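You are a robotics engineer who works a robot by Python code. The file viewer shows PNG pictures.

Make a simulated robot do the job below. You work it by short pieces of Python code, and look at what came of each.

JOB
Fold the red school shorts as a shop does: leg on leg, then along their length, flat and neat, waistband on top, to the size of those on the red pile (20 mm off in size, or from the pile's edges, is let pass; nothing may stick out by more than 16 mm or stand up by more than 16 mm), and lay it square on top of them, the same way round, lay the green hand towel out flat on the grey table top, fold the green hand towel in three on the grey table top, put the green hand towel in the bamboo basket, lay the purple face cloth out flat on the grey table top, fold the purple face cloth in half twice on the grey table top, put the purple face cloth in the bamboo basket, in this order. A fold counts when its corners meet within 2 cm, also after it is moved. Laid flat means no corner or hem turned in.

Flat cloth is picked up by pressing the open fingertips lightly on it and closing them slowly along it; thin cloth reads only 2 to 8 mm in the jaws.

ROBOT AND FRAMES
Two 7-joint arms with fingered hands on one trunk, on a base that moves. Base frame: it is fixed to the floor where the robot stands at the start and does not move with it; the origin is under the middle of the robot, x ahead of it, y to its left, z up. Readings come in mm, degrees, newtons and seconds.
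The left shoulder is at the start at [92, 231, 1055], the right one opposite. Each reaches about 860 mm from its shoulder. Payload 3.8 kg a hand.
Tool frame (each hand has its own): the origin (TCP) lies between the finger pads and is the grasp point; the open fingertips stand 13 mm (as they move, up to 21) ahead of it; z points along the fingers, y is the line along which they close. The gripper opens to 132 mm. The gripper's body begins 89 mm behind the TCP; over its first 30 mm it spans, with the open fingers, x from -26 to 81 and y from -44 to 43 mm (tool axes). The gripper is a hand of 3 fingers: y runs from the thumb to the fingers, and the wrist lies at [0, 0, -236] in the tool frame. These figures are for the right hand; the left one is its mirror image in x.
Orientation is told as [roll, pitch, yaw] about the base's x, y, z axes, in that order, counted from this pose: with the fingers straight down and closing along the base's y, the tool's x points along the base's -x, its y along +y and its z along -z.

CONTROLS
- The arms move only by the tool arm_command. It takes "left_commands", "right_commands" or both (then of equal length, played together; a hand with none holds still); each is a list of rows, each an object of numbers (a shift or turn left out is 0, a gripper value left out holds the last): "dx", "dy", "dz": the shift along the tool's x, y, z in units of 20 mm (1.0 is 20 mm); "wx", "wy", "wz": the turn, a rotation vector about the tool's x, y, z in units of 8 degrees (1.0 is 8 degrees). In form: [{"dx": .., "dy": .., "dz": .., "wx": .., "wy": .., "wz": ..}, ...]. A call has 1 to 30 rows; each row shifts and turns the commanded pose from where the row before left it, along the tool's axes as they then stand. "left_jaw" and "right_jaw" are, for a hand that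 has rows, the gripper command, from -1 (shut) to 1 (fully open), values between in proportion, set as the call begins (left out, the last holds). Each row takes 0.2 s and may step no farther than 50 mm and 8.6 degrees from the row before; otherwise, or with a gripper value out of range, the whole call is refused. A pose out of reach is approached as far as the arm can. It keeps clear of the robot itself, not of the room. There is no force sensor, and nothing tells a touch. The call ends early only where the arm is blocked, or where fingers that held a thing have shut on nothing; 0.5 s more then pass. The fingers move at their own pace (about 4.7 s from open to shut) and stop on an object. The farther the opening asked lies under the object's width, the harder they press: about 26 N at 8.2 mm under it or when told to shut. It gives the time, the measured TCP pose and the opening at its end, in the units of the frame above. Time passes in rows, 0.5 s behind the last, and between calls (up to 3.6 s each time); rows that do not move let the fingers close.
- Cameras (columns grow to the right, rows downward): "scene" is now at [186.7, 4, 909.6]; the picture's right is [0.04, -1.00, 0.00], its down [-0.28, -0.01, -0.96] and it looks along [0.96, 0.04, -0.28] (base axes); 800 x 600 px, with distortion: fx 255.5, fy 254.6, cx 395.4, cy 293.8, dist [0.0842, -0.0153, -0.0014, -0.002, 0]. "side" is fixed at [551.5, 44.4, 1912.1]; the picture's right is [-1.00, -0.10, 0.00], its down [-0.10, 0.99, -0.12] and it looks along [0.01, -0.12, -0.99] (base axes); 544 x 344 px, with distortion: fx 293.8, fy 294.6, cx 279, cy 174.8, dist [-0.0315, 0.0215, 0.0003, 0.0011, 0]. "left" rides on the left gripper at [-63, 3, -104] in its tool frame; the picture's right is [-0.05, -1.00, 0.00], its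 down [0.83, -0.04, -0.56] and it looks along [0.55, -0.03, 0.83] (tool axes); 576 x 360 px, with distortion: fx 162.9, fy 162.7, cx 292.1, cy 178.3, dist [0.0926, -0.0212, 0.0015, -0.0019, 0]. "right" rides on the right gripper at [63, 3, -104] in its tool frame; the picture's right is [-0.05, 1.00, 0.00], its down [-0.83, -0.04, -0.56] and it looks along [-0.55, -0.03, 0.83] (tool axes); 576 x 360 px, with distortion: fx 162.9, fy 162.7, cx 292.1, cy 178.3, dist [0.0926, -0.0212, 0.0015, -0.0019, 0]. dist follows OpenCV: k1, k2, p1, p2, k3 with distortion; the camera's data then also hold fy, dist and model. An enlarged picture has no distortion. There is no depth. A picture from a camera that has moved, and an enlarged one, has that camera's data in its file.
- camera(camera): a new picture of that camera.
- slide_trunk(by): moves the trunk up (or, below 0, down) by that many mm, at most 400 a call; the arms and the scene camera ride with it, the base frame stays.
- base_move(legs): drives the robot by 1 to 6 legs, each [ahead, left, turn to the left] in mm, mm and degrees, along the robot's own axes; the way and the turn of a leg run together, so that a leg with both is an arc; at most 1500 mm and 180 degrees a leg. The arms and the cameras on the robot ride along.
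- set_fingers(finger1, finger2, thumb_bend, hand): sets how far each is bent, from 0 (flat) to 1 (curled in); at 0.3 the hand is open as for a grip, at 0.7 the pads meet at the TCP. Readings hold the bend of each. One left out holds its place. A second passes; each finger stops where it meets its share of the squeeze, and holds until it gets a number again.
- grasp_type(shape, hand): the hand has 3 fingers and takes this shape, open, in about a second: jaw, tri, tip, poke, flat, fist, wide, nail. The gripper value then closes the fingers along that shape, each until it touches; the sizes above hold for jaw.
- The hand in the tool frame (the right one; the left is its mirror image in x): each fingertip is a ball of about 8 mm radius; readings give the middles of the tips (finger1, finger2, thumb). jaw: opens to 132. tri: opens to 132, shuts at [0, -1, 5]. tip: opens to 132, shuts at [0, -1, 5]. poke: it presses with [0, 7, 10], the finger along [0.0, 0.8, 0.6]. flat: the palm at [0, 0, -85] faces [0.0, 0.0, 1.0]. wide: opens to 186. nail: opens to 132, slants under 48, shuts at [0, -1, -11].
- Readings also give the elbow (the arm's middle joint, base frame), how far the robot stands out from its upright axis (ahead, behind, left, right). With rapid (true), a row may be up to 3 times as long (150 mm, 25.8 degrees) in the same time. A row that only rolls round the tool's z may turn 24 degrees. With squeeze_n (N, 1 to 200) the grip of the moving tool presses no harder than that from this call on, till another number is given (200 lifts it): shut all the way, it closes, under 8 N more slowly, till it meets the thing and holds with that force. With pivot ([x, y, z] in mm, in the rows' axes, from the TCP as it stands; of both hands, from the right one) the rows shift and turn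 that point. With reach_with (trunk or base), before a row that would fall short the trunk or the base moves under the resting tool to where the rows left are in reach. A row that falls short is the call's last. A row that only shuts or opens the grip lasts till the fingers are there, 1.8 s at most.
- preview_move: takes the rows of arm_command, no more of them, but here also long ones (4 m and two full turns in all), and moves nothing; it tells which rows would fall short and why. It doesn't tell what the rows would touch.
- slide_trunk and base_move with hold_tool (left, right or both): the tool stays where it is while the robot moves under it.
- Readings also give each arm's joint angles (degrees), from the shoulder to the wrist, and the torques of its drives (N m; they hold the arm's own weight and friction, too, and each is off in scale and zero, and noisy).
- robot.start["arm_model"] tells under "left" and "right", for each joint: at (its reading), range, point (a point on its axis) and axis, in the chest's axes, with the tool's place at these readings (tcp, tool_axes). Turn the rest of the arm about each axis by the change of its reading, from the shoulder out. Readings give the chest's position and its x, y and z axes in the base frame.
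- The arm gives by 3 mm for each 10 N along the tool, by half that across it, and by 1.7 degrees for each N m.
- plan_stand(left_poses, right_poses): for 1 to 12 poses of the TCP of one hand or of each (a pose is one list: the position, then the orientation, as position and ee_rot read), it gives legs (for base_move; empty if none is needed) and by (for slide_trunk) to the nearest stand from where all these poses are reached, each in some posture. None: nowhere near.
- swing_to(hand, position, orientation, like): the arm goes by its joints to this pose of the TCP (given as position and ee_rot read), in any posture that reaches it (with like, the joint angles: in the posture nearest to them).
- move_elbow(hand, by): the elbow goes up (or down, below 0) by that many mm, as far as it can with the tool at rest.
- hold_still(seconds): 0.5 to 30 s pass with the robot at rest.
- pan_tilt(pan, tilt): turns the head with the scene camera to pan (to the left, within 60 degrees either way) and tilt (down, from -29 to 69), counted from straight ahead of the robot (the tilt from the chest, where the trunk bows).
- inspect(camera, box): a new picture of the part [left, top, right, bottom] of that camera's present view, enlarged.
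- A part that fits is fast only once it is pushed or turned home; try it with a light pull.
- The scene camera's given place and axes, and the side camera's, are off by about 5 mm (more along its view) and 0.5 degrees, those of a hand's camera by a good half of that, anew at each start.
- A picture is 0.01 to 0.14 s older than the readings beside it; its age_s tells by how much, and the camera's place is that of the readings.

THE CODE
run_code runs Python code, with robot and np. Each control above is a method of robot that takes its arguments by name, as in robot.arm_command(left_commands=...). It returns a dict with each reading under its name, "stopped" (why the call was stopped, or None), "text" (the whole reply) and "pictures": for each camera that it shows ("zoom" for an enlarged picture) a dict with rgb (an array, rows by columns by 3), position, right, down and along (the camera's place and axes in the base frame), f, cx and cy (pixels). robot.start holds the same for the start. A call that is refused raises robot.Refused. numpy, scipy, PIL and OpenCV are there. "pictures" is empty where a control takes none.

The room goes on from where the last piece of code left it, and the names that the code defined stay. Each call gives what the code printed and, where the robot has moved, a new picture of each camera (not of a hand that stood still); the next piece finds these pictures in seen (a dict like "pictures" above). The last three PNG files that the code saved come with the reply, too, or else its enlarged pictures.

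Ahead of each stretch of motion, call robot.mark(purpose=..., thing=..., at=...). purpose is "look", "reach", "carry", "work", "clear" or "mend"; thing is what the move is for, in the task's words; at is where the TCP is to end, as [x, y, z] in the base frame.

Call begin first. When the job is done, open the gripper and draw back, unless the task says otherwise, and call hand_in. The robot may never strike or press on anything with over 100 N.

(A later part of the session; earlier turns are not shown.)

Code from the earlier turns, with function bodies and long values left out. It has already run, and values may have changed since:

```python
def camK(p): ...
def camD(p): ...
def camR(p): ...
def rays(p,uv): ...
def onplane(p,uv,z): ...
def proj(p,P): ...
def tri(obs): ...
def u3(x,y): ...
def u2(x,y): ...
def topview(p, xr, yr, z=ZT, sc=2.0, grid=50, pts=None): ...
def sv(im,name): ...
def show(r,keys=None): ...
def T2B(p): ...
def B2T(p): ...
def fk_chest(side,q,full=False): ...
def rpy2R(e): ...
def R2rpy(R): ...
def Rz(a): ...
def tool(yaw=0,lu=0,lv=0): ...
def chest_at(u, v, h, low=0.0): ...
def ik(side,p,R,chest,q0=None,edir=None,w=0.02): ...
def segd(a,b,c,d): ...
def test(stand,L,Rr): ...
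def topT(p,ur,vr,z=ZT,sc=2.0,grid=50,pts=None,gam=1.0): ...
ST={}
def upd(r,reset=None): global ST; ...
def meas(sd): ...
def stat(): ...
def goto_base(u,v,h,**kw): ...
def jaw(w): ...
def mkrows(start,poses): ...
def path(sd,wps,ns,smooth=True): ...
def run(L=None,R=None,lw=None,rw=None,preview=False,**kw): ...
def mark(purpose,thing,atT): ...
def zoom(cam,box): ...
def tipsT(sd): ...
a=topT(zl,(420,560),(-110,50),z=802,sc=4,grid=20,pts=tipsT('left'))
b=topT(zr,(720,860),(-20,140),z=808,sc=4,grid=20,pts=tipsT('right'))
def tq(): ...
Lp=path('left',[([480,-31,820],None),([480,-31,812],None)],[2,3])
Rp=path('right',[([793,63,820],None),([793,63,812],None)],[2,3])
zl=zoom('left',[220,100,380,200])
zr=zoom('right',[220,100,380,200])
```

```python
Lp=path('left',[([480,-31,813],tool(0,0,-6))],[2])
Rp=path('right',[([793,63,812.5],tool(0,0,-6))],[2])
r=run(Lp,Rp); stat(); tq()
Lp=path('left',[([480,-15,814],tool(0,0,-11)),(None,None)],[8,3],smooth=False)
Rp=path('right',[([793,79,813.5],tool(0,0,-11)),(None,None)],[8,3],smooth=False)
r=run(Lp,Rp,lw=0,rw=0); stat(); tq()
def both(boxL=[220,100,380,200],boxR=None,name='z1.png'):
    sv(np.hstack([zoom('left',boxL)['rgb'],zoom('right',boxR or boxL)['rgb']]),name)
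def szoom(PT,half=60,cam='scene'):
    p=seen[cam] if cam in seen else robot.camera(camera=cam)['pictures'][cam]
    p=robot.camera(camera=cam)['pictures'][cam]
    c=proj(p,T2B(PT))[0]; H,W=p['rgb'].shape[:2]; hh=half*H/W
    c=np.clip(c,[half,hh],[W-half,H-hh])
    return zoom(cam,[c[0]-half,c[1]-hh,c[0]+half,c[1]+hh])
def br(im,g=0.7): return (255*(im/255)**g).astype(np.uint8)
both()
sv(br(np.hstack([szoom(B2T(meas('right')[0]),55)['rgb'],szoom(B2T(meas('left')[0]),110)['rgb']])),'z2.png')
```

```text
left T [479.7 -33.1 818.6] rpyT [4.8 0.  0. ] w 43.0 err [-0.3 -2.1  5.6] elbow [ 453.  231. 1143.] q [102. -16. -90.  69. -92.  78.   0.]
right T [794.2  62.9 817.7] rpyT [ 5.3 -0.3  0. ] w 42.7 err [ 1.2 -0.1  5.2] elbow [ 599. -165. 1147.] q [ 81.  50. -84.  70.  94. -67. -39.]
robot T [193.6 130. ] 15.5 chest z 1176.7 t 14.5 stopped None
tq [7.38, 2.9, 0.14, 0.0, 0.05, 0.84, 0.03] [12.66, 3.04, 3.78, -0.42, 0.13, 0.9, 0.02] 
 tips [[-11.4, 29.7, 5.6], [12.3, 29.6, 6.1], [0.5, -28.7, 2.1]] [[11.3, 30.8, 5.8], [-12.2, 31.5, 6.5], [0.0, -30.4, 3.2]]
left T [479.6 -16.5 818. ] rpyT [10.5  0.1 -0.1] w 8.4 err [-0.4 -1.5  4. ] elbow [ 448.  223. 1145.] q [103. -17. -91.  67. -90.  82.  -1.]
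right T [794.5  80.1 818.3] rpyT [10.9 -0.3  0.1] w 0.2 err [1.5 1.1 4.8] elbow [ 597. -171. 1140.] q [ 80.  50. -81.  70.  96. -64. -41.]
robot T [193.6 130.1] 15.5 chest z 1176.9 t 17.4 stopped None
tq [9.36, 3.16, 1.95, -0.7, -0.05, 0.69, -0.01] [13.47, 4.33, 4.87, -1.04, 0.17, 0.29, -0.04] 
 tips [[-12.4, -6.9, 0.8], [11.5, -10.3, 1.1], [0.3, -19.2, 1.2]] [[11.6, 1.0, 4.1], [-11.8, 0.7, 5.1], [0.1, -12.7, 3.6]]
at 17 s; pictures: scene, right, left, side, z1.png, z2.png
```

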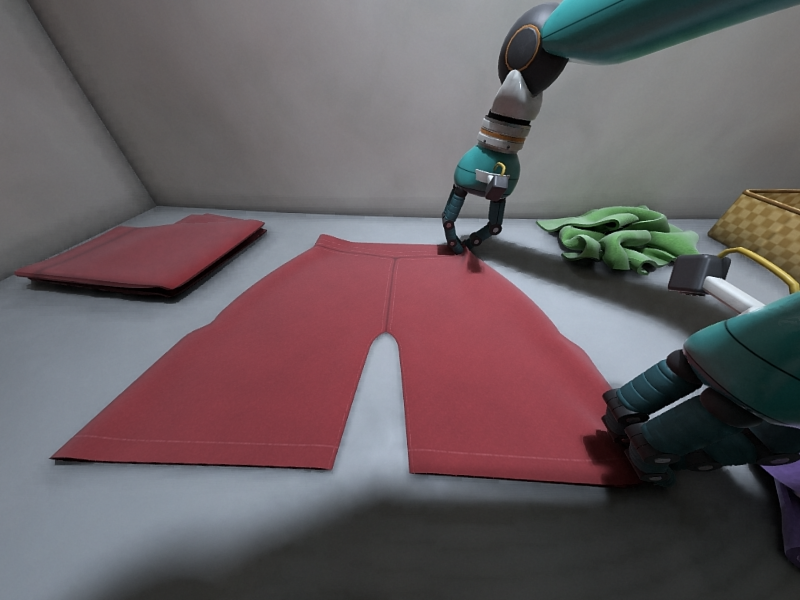

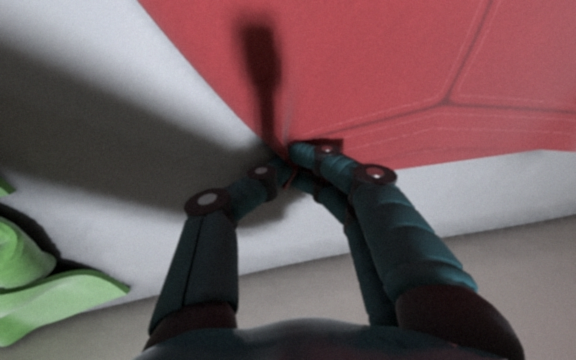

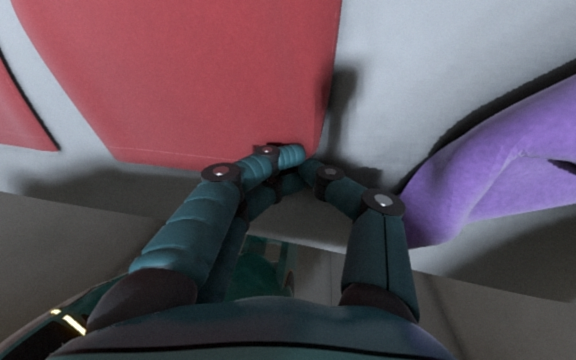

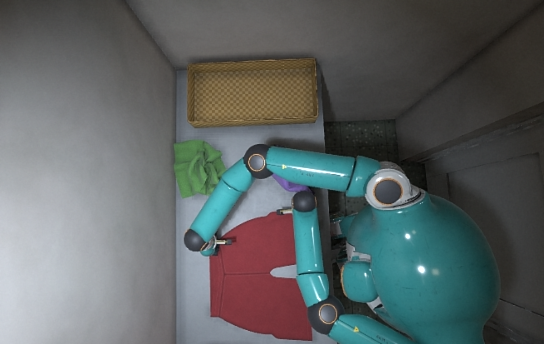

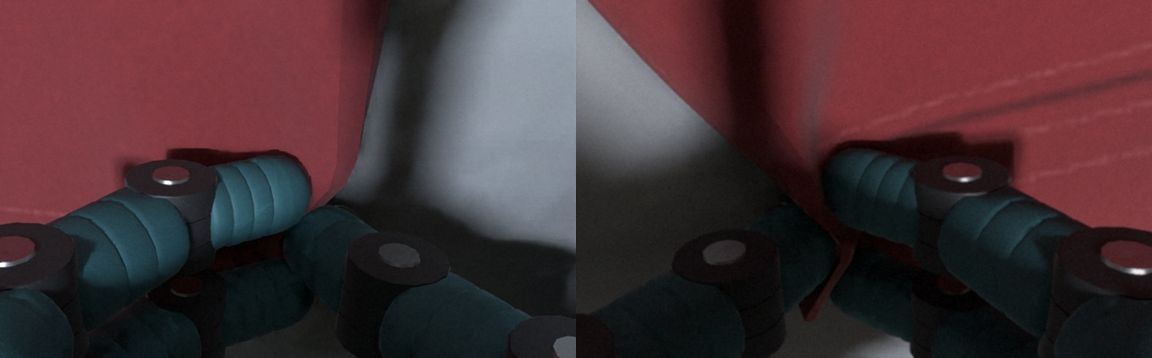

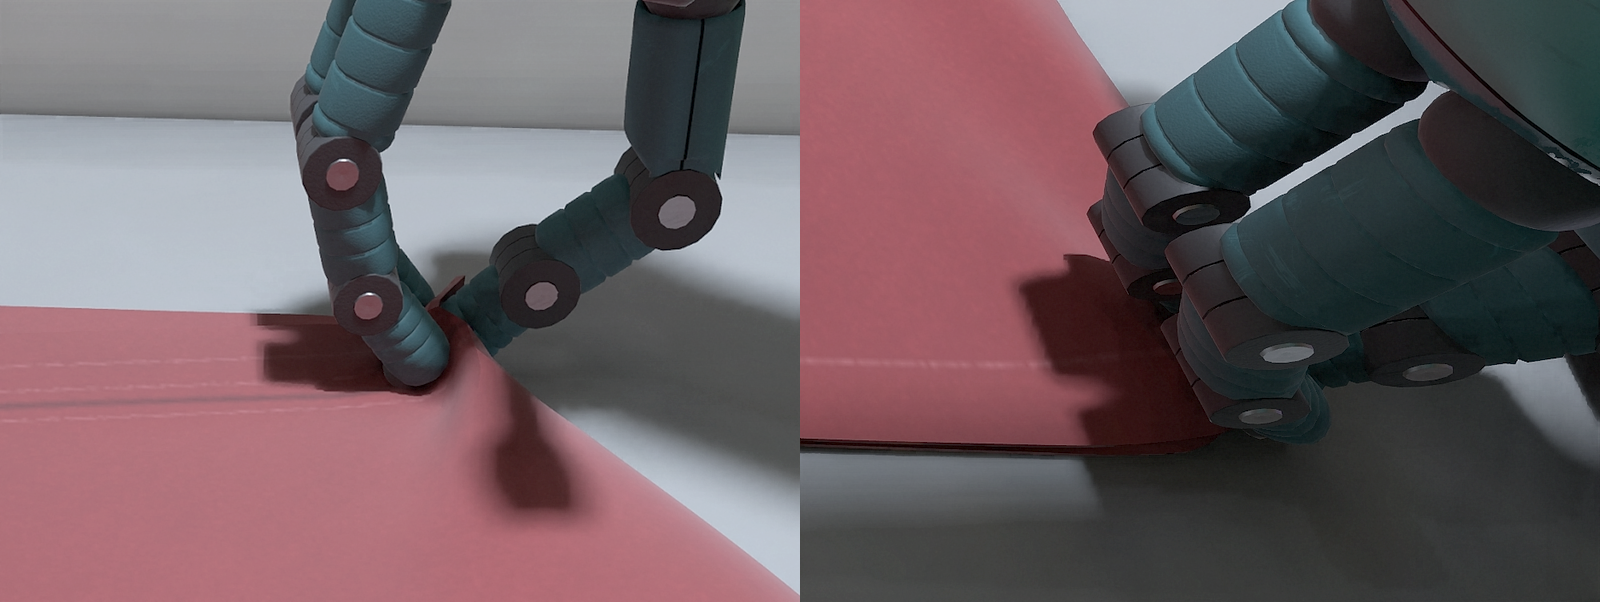

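```python
mark('work','red school shorts',[480,400,825])
Lp=path('left',[([480,-10,840],tool(0,0,-11)),([480,30,905],tool(0,0,-11))],[3,4])
Rp=path('right',[([793,82,833],tool(0,0,-11)),([793,105,870],tool(0,-4,-11))],[3,4])
r=run(Lp,Rp); stat(); tq()
both()
sv(br(np.hstack([szoom(B2T(meas('right')[0]),70)['rgb'],szoom(B2T(meas('left')[0]),130)['rgb']])),'z2.png')
```

```text
left T [480.4  30.3 905.4] rpyT [10.9  0.  -0.1] w 6.8 err [0.4 0.3 0.4] elbow [ 474.  278. 1203.] q [109.  -4. -84.  85. -86.  88.   4.]
right T [793.9 105.5 870.8] rpyT [11.  -4.1 -0.3] w 0.1 err [0.9 0.5 0.8] elbow [ 600. -170. 1171.] q [ 85.  52. -81.  78.  94. -65. -33.]
robot T [193.6 130. ] 15.5 chest z 1176.9 t 19.4 stopped None
tq [12.28, 4.31, 5.64, -0.56, 0.09, 0.37, -0.04] [17.37, 5.92, 7.31, -0.67, 0.21, 0.19, -0.05] 
 tips [[-12.4, -5.3, 1.3], [12.1, -11.6, -0.6], [-0.3, -18.6, 1.4]] [[12.0, 0.6, 3.9], [-11.8, 0.7, 5.1], [0.5, -12.1, 3.2]]
at 20 s; pictures: scene, right, left, side, z1.png, z2.png
```

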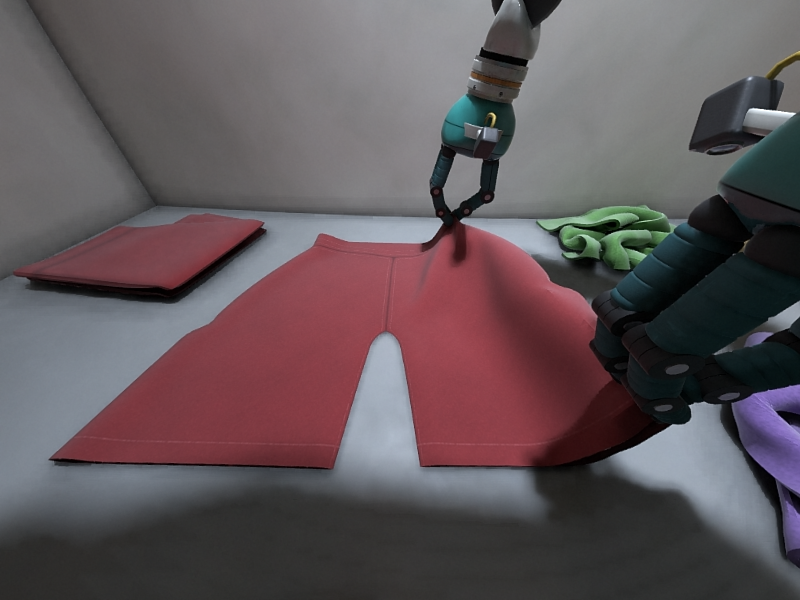

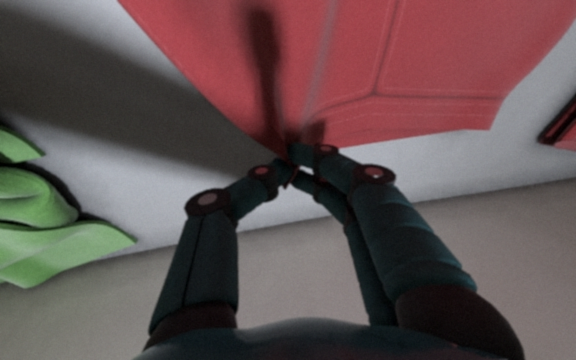

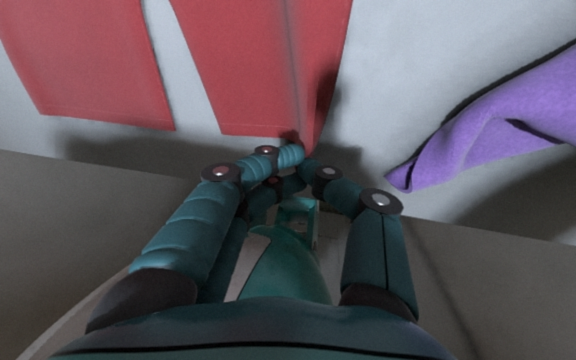

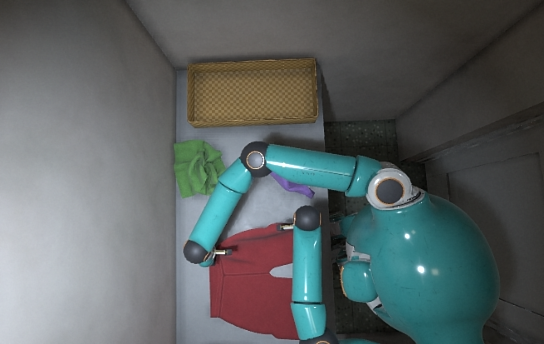

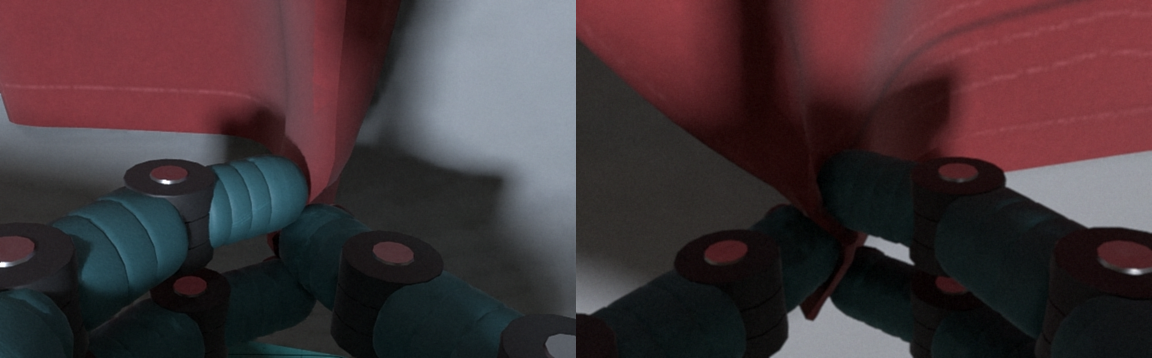

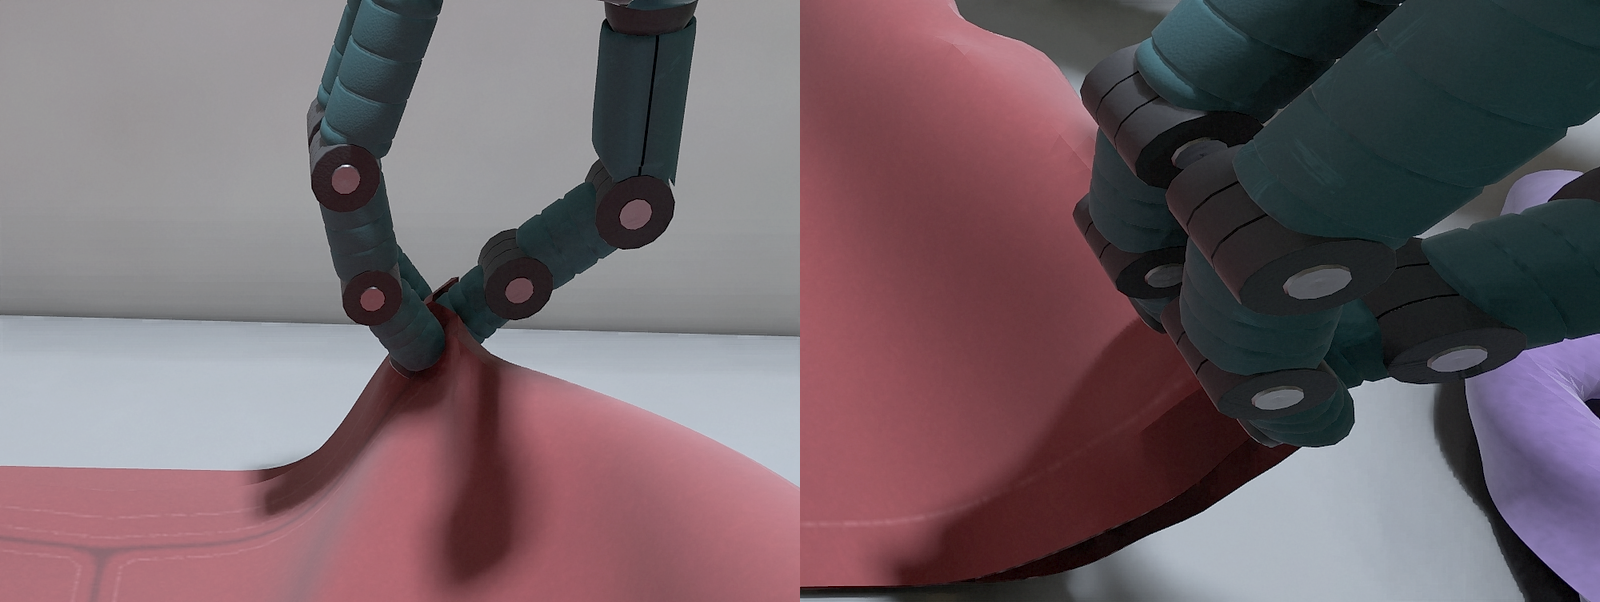

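```python
Lp=path('left',[([480,105,975],tool(0,0,-6)),([480,195,1000],tool(0,0,0)),([480,290,970],tool(0,0,8)),([480,360,905],tool(0,0,14))],[5,4,5,5])
Rp=path('right',[([793,148,906],tool(0,-10,-7)),([793,198,920],tool(0,-17,-2)),([793,255,903],tool(0,-23,3)),([793,293,868],tool(0,-27,7))],[5,4,5,5])
r=run(Lp,Rp,preview=True)
if 'every row is in reach' in r['text']:
    r=run(Lp,Rp); stat(); tq(); print(ST['stands out'])
    sv(br(zoom('scene',[0,150,520,540])['rgb']),'z2.png')
```

```text
left_commands 19 rows, max step 25 mm 1.6 deg
right_commands 19 rows, max step 14 mm 2.1 deg
every row is in reach
left fingertips at the last pose, as now bent (base frame): [[438.0, 419.0, 904.0], [415.0, 412.0, 908.0], [428.0, 406.0, 907.0]]
right fingertips at the last pose, as now bent (base frame): [[736.0, 399.0, 859.0], [757.0, 404.0, 869.0], [747.0, 389.0, 866.0]]
left T [480.5 360.8 905.1] rpyT [-14.2  -0.3  -0.2] w 6.8 err [0.5 0.8 0.1] elbow [ 307.  658. 1183.] q [ 78.  70. -73. 128. -89.  69. -32.]
right T [793.  294.  868.7] rpyT [ -7.8 -26.9   2.3] w 0.0 err [0.  1.  0.7] elbow [ 576.   58. 1164.] q [ 98.  13. -94.  52.  71. -73.  -8.]
robot T [193.6 130.1] 15.5 chest z 1176.4 t 23.8 stopped None
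tq [11.45, 4.83, 5.18, 1.06, 0.02, -0.01, 0.06] [18.45, 5.76, 4.7, -2.03, -0.49, 0.04, 0.0] 
 tips [[-12.4, -5.3, 1.3], [12.1, -11.6, -0.6], [-0.3, -18.6, 1.4]] [[12.0, 0.6, 3.9], [-11.8, 0.7, 5.1], [0.5, -12.1, 3.2]]
[650.0, 280.0, 550.0, 310.0]
at 24 s; pictures: scene, right, left, side, z2.png
```

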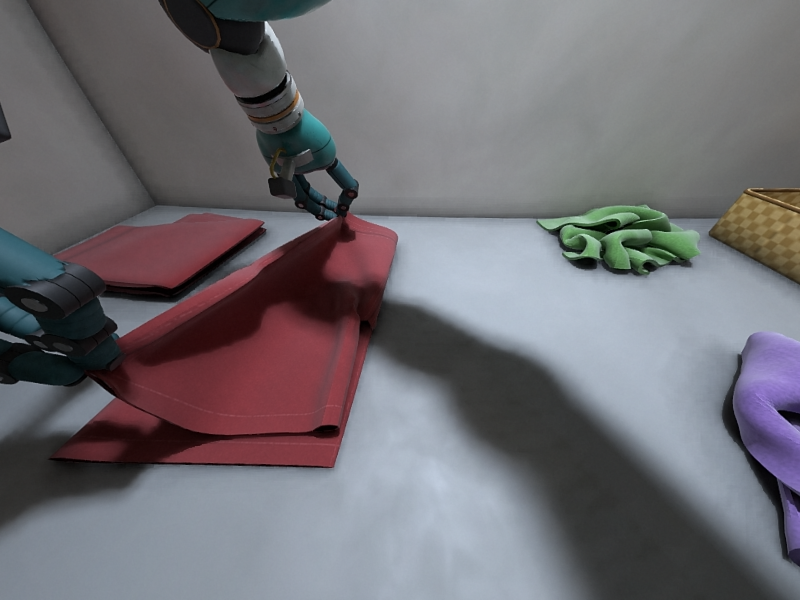

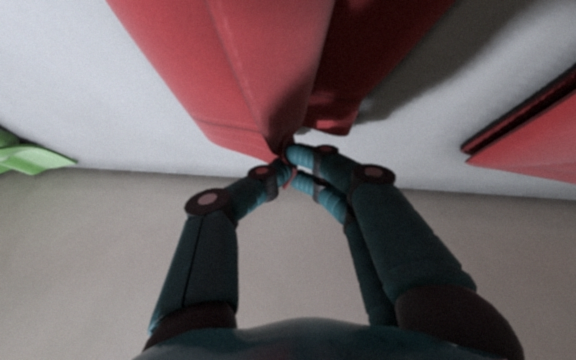

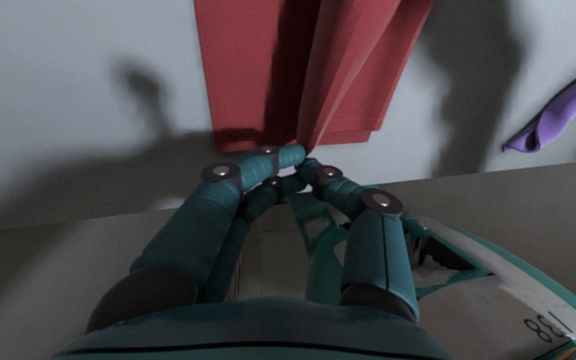

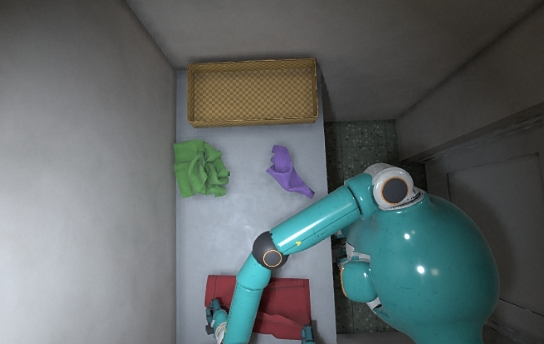

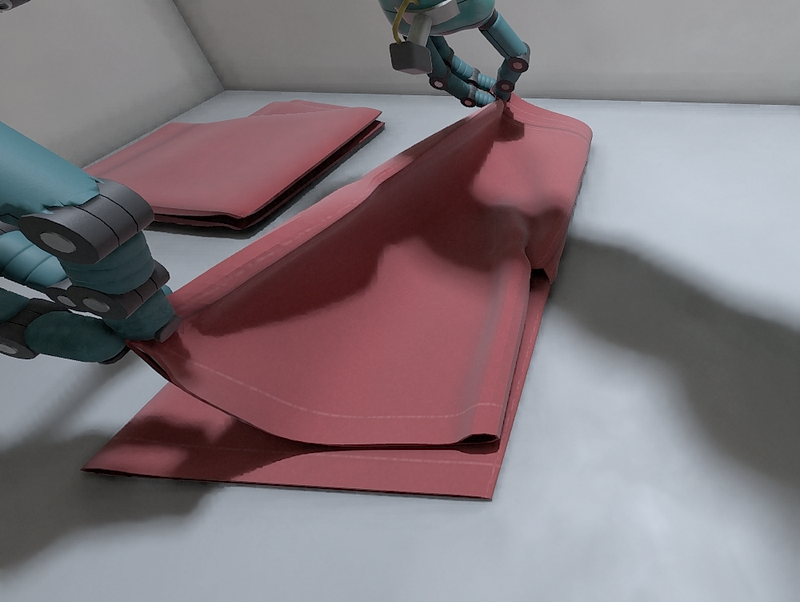

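```python
zs=zoom('side',[195,258,330,344]); sv(topT(zs,(420,860),(150,460),z=815,sc=2.5,gam=.8),'t1.png')
sv(br(zoom('left',[150,0,450,190])['rgb']),'z1.png')
sv(br(zoom('right',[100,0,420,200])['rgb']),'z2.png')
```

```text
at 24 s; pictures: t1.png, z1.png, z2.png
```

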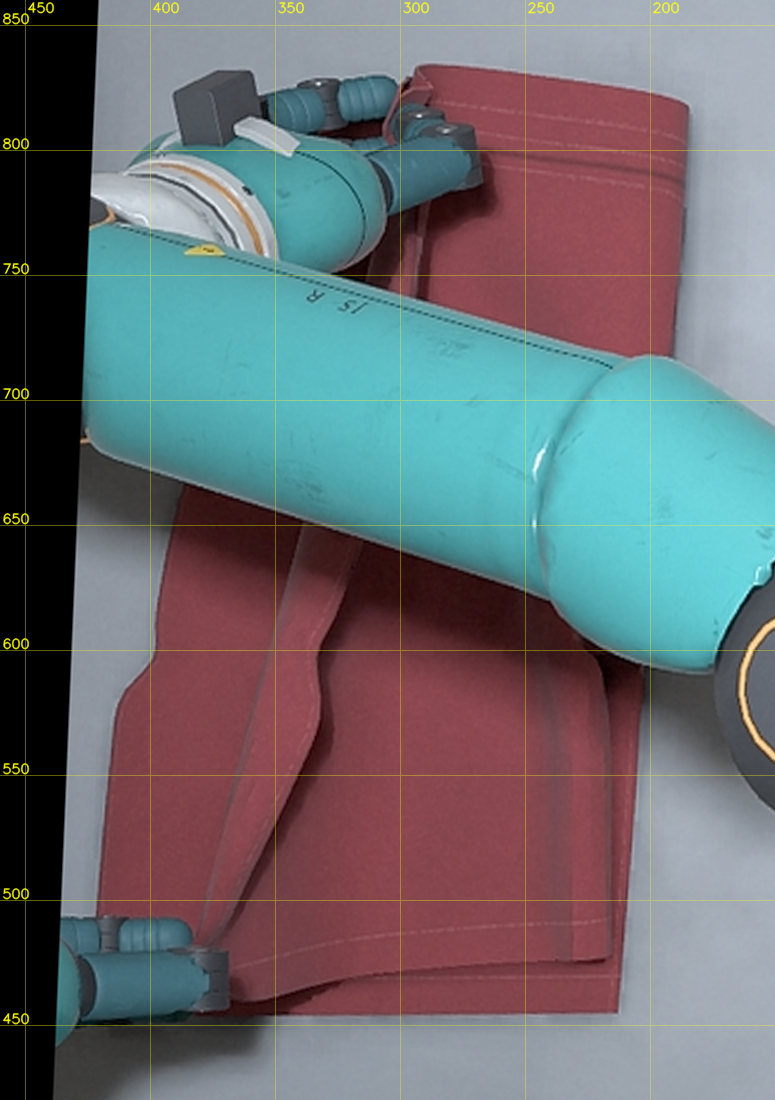

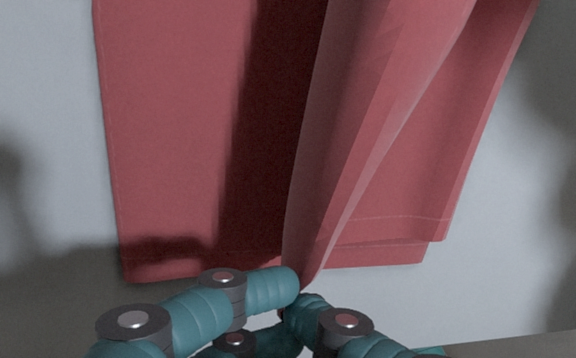

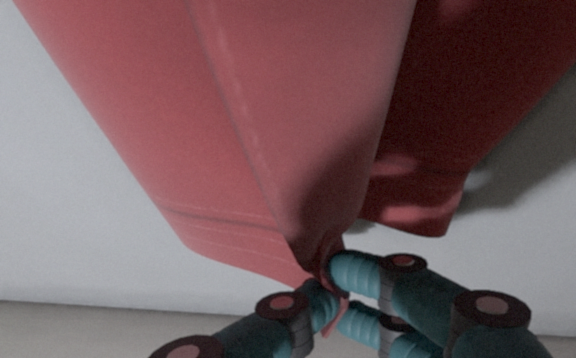

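```python
r=robot.move_elbow(hand='left',by=150); upd(r); stat()
Lp=path('left',[([466,405,858],tool(0,0,18))],[6])
Rp=path('right',[([793,318,846],tool(0,-28,10))],[6])
r=run(Lp,Rp,preview=True)
if 'every row is in reach' in r['text']:
    r=run(Lp,Rp); stat(); print(ST['stands out'])
    sv(br(zoom('scene',[0,150,520,540])['rgb']),'z2.png')
    zs=zoom('side',[195,258,330,344]); sv(topT(zs,(420,860),(150,460),z=808,sc=2.5,gam=.8),'t1.png')
    both([130,0,450,200])
```

```text
left T [480.8 360.3 905. ] rpyT [-14.   -0.1  -0.1] w 6.8 err [0.8 0.3 0. ] elbow [ 346.  594. 1335.] q [ 123.   63. -129.  127.  -73.   35.  -39.]
right T [793.1 294.  868.7] rpyT [ -7.8 -26.9   2.3] w 0.0 err [0.1 1.  0.7] elbow [ 576.   58. 1165.] q [ 98.  13. -94.  52.  71. -73.  -8.]
robot T [193.6 130.1] 15.5 chest z 1176.1 t 26.1 stopped None
left_commands 6 rows, max step 11 mm 0.7 deg
right_commands 6 rows, max step 6 mm 0.5 deg
every row is in reach
left fingertips at the last pose, as now bent (base frame): [[418.0, 462.0, 858.0], [395.0, 455.0, 862.0], [408.0, 449.0, 861.0]]
right fingertips at the last pose, as now bent (base frame): [[733.0, 424.0, 837.0], [754.0, 428.0, 847.0], [744.0, 414.0, 845.0]]
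left T [467.  405.1 857.7] rpyT [-18.2   0.1   0.1] w 6.8 err [ 1.   0.1 -0.3] elbow [ 311.  641. 1279.] q [ 108.   73. -124.  124.  -76.   36.  -50.]
right T [792.6 319.2 846.2] rpyT [-10.9 -27.9   2.7] w 0.0 err [-0.4  1.2  0.2] elbow [ 537.  111. 1134.] q [ 96.   0. -94.  32.  71. -72. -15.]
robot T [193.6 130.1] 15.5 chest z 1176.2 t 28.0 stopped None
[660.0, 280.0, 540.0, 320.0]
at 28 s; pictures: scene, right, left, side, z2.png, t1.png, z1.png
```

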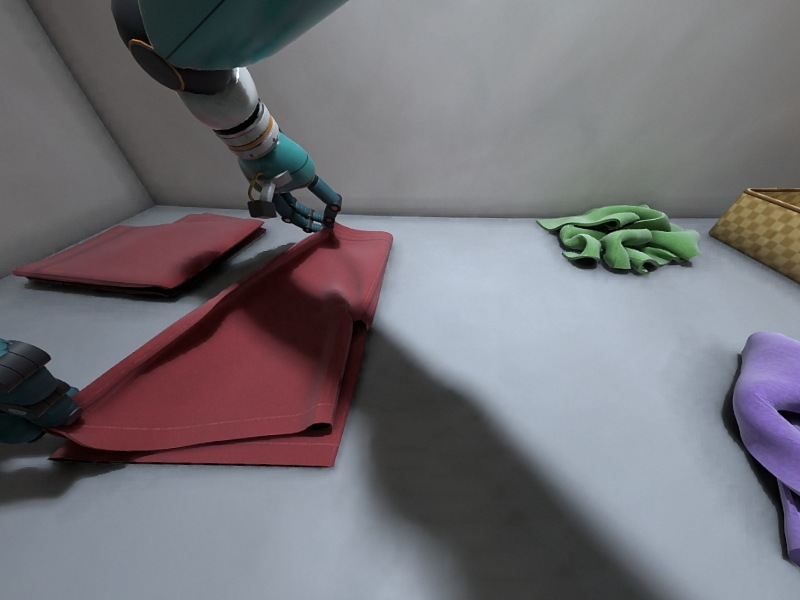

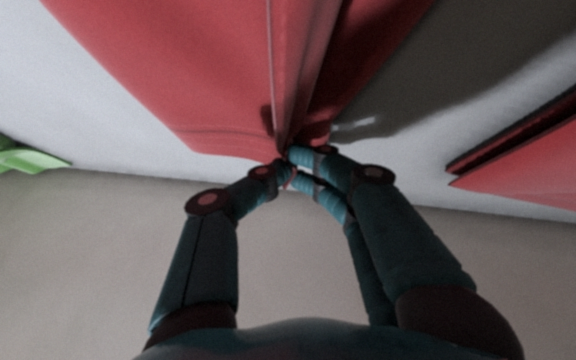

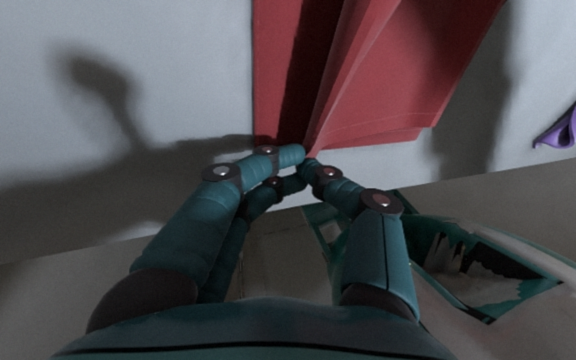

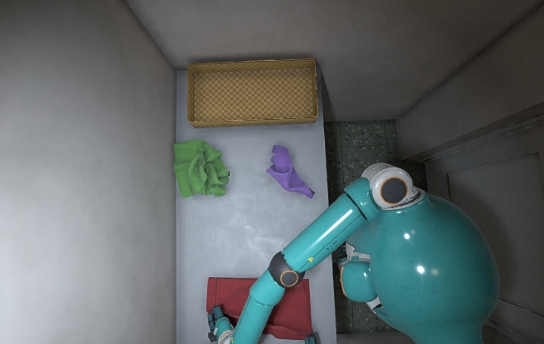

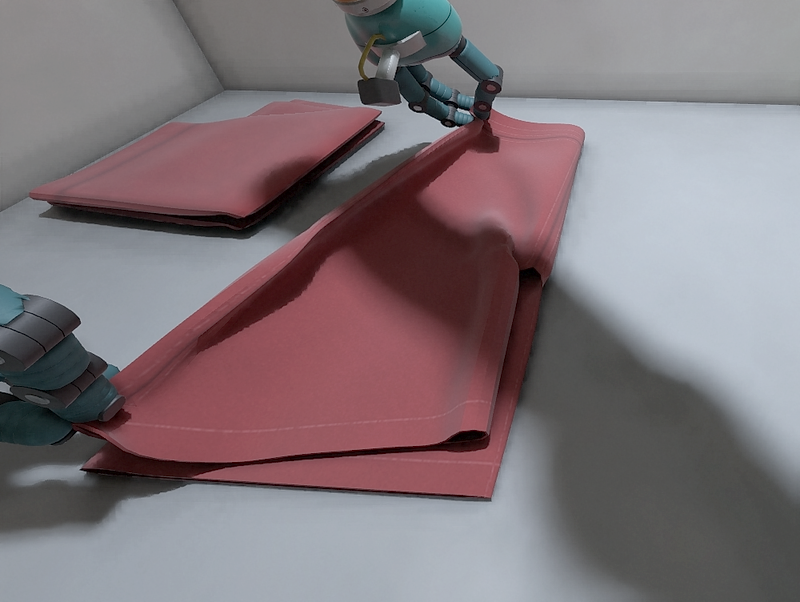

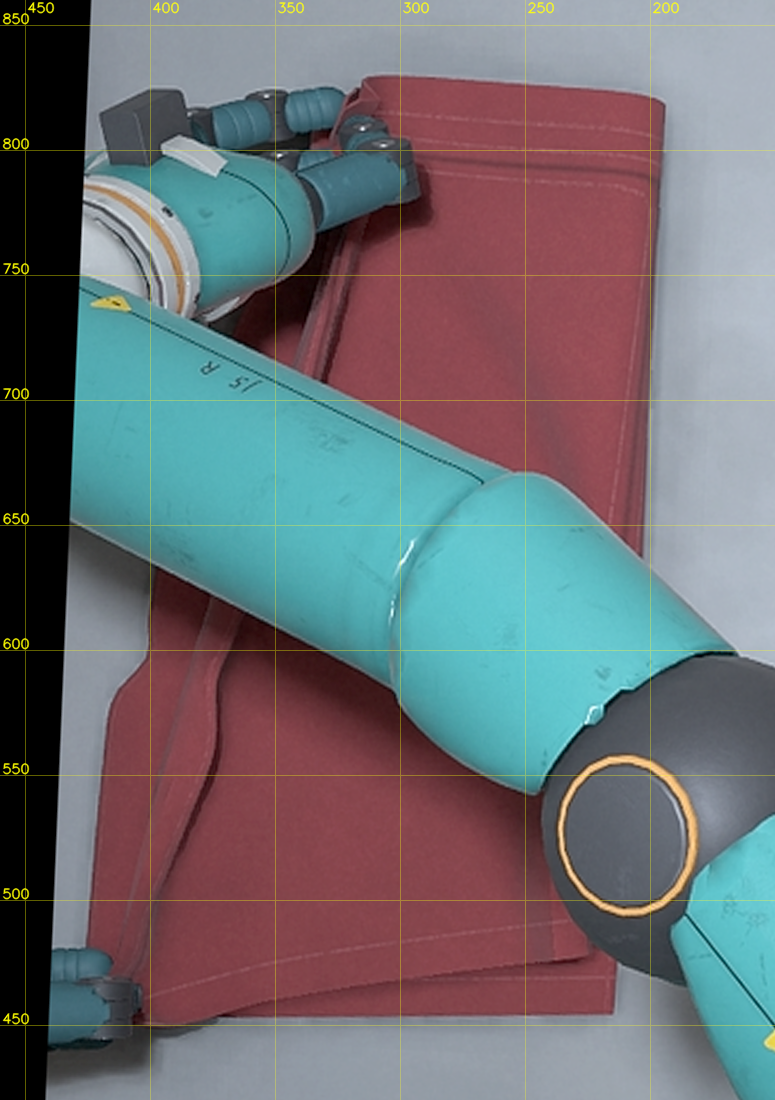

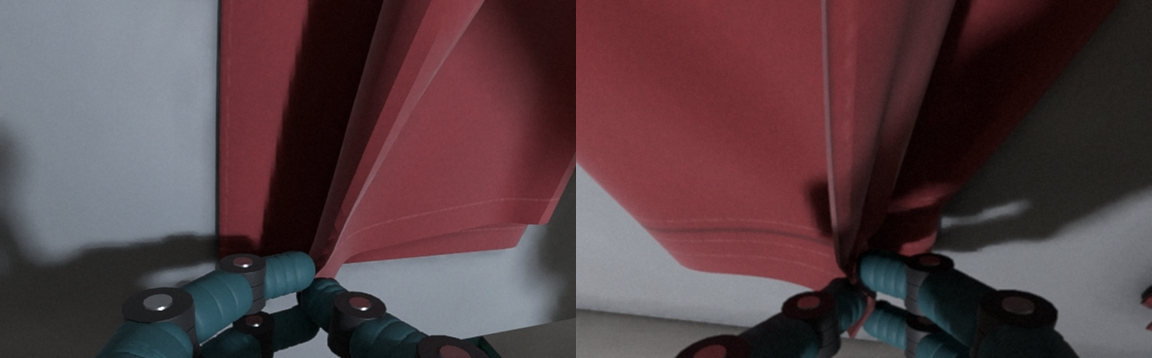

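```python
Lp=path('left',[([468,422,829],tool(0,0,24))],[4])
Rp=path('right',[([790,321,833],tool(0,-28,12))],[4])
r=run(Lp,Rp); stat()
mark('clear','red school shorts',[480,420,930])
Lp=path('left',[([468,428,830],None),([468,442,842],tool(0,0,18)),([475,430,900],tool(0,0,8))],[4,3,4])
Rp=path('right',[([790,324,834],None),([788,334,846],tool(0,-28,8)),([760,300,910],tool(0,-20,0))],[4,3,4])
r=run(Lp,Rp,lw=36,rw=36); stat(); print(ST['stands out'])
sv(br(zoom('scene',[0,150,520,540])['rgb']),'z2.png')
zs=zoom('side',[195,258,330,344]); sv(topT(zs,(420,860),(150,460),z=808,sc=2.5,gam=.8),'t1.png')
```

```text
left T [469.  422.6 828.7] rpyT [-24.1  -0.2   0. ] w 6.8 err [ 1.   0.6 -0.3] elbow [ 296.  656. 1247.] q [  98.   75. -120.  118.  -67.   34.  -67.]
right T [789.7 322.2 833.3] rpyT [-12.9 -27.8   3.4] w 0.0 err [-0.3  1.2  0.3] elbow [ 501.  142. 1114.] q [ 94.  -9. -94.  16.  72. -71. -23.]
robot T [193.6 130.1] 15.5 chest z 1177.3 t 31.6 stopped None
left T [475.2 429.8 899.8] rpyT [-8.   0.2  0.2] w 36.4 err [ 0.2 -0.2 -0.2] elbow [ 306.  632. 1312.] q [ 116.   73. -124.  126.  -79.   47.  -43.]
right T [759.3 298.  909.8] rpyT [ -0.1 -20.3   0.2] w 36.6 err [-0.7 -2.  -0.2] elbow [ 592.   18. 1192.] q [100.  21. -87.  66.  76. -75.  -6.]
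robot T [193.5 130. ] 15.5 chest z 1177.3 t 35.1 stopped None
[620.0, 280.0, 530.0, 310.0]
at 35 s; pictures: scene, right, left, side, z2.png, t1.png
```

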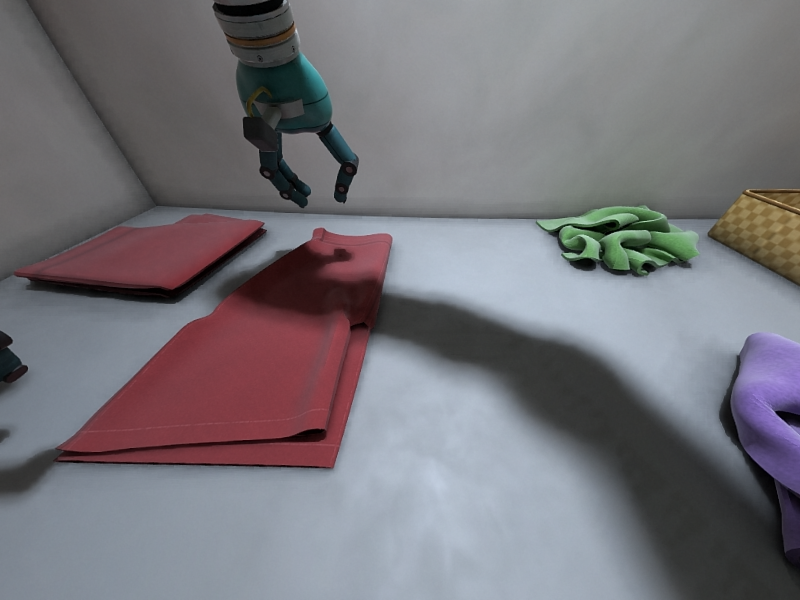

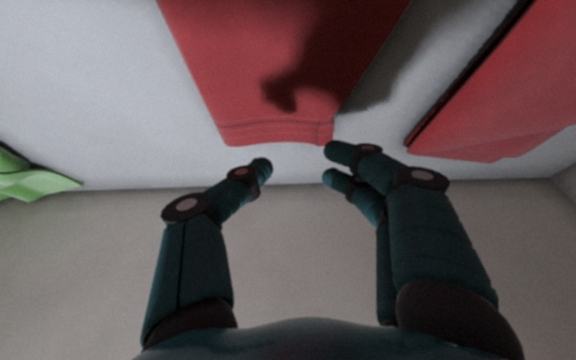

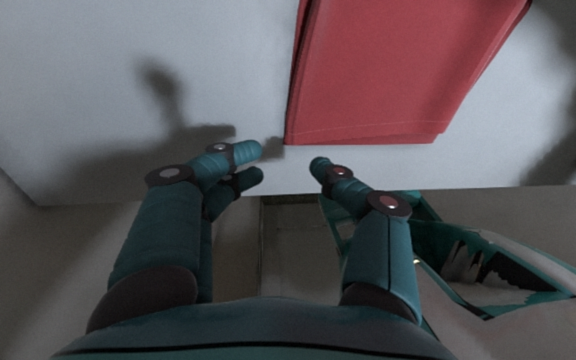

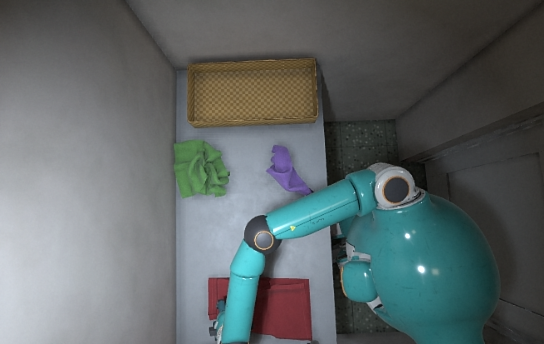

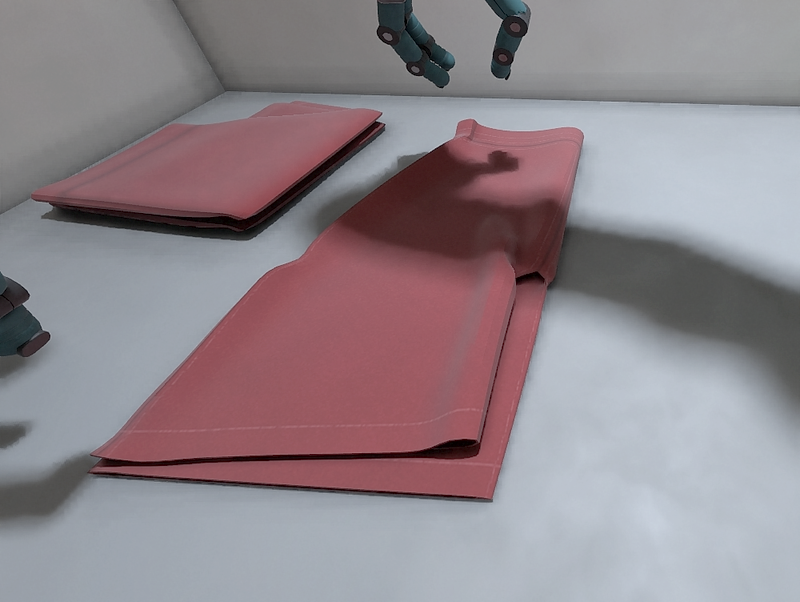

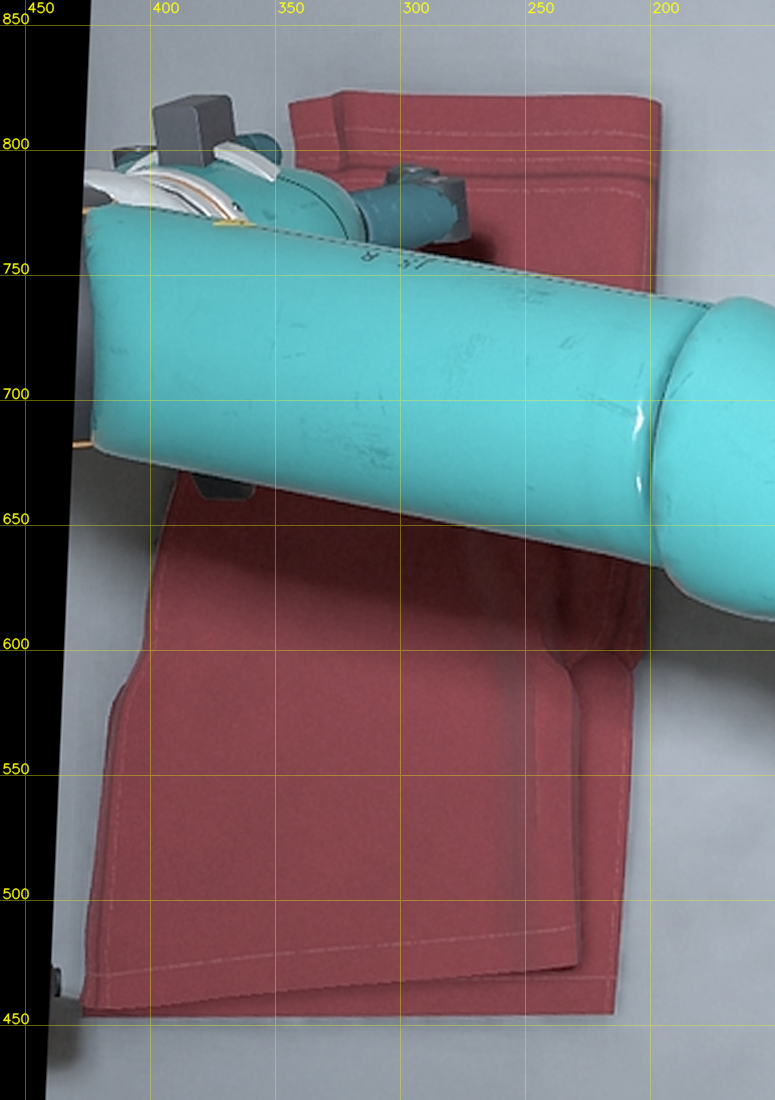

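```python
a=zoom('scene',[290,270,410,360]);b=zoom('scene',[260,390,380,480]);c=zoom('scene',[290,205,410,295])
sv(br(np.hstack([a['rgb'],b['rgb']])),'z1.png')
sv(br(c['rgb']),'z2.png')
sv(br(np.hstack([zoom('right',[200,70,360,170])['rgb'],zoom('left',[380,0,560,160])['rgb']]),0.6),'z3.png')
```

```text
at 35 s; pictures: z1.png, z2.png, z3.png
```

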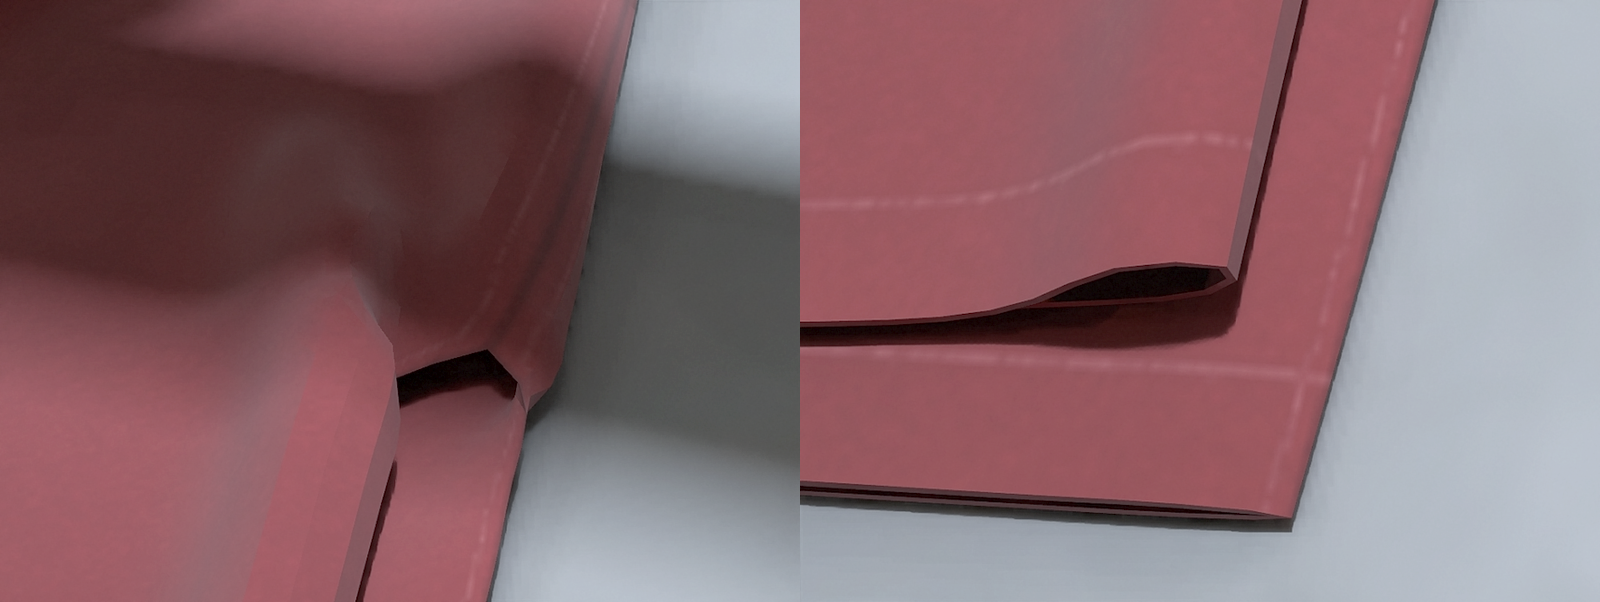

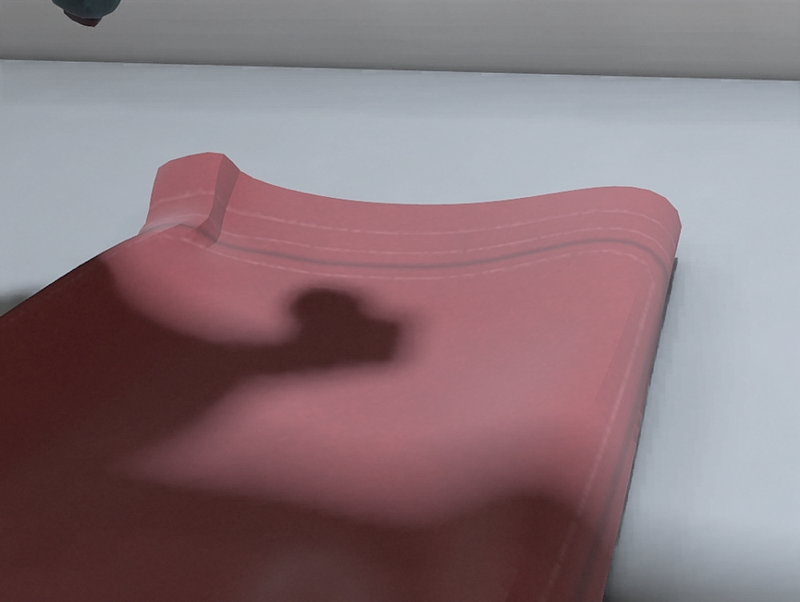

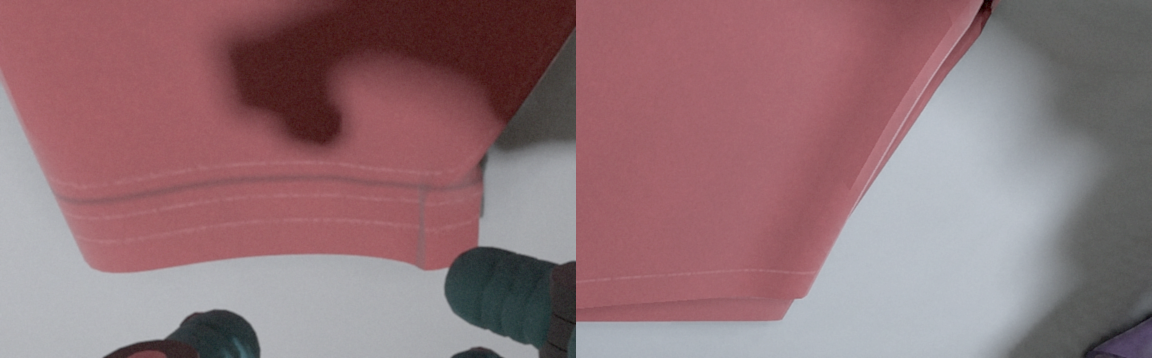

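```python
mark('reach','red school shorts',[803,318,817])
r=goto_base(226,172,4); stat()
Lp=path('left',[([700,370,900],tool(50,0,6)),([803,316,852],tool(90,2,6))],[7,7])
Rp=path('right',[([808,215,890],tool(40,-6,-4)),([803,218,852],tool(90,2,-7))],[7,7])
r=run(Lp,Rp,preview=True)
```

```text
left T [562.3 411.7 899.1] rpyT [ -8.1   0.3 -11.2] w 36.4 err [0. 0. 0.] elbow [ 435.  643. 1312.] q [ 116.   73. -124.  126.  -79.   47.  -43.]
right T [814.9 226.5 908.7] rpyT [ -0.1 -20.  -11.1] w 36.6 err [0. 0. 0.] elbow [ 596.  -15. 1191.] q [100.  21. -87.  65.  76. -75.  -7.]
robot T [225.7 171.3] 4.0 chest z 1177.0 t 36.6 stopped None
left_commands 14 rows, max step 22 mm 8.7 deg
right_commands 14 rows, max step 7 mm 7.5 deg
every row is in reach
left fingertips at the last pose, as now bent (base frame): [[723.0, 432.0, 847.0], [727.0, 409.0, 850.0], [779.0, 428.0, 848.0]]
right fingertips at the last pose, as now bent (base frame): [[739.0, 312.0, 847.0], [736.0, 336.0, 849.0], [792.0, 332.0, 847.0]]
at 37 s; pictures: scene, right, left, side
```

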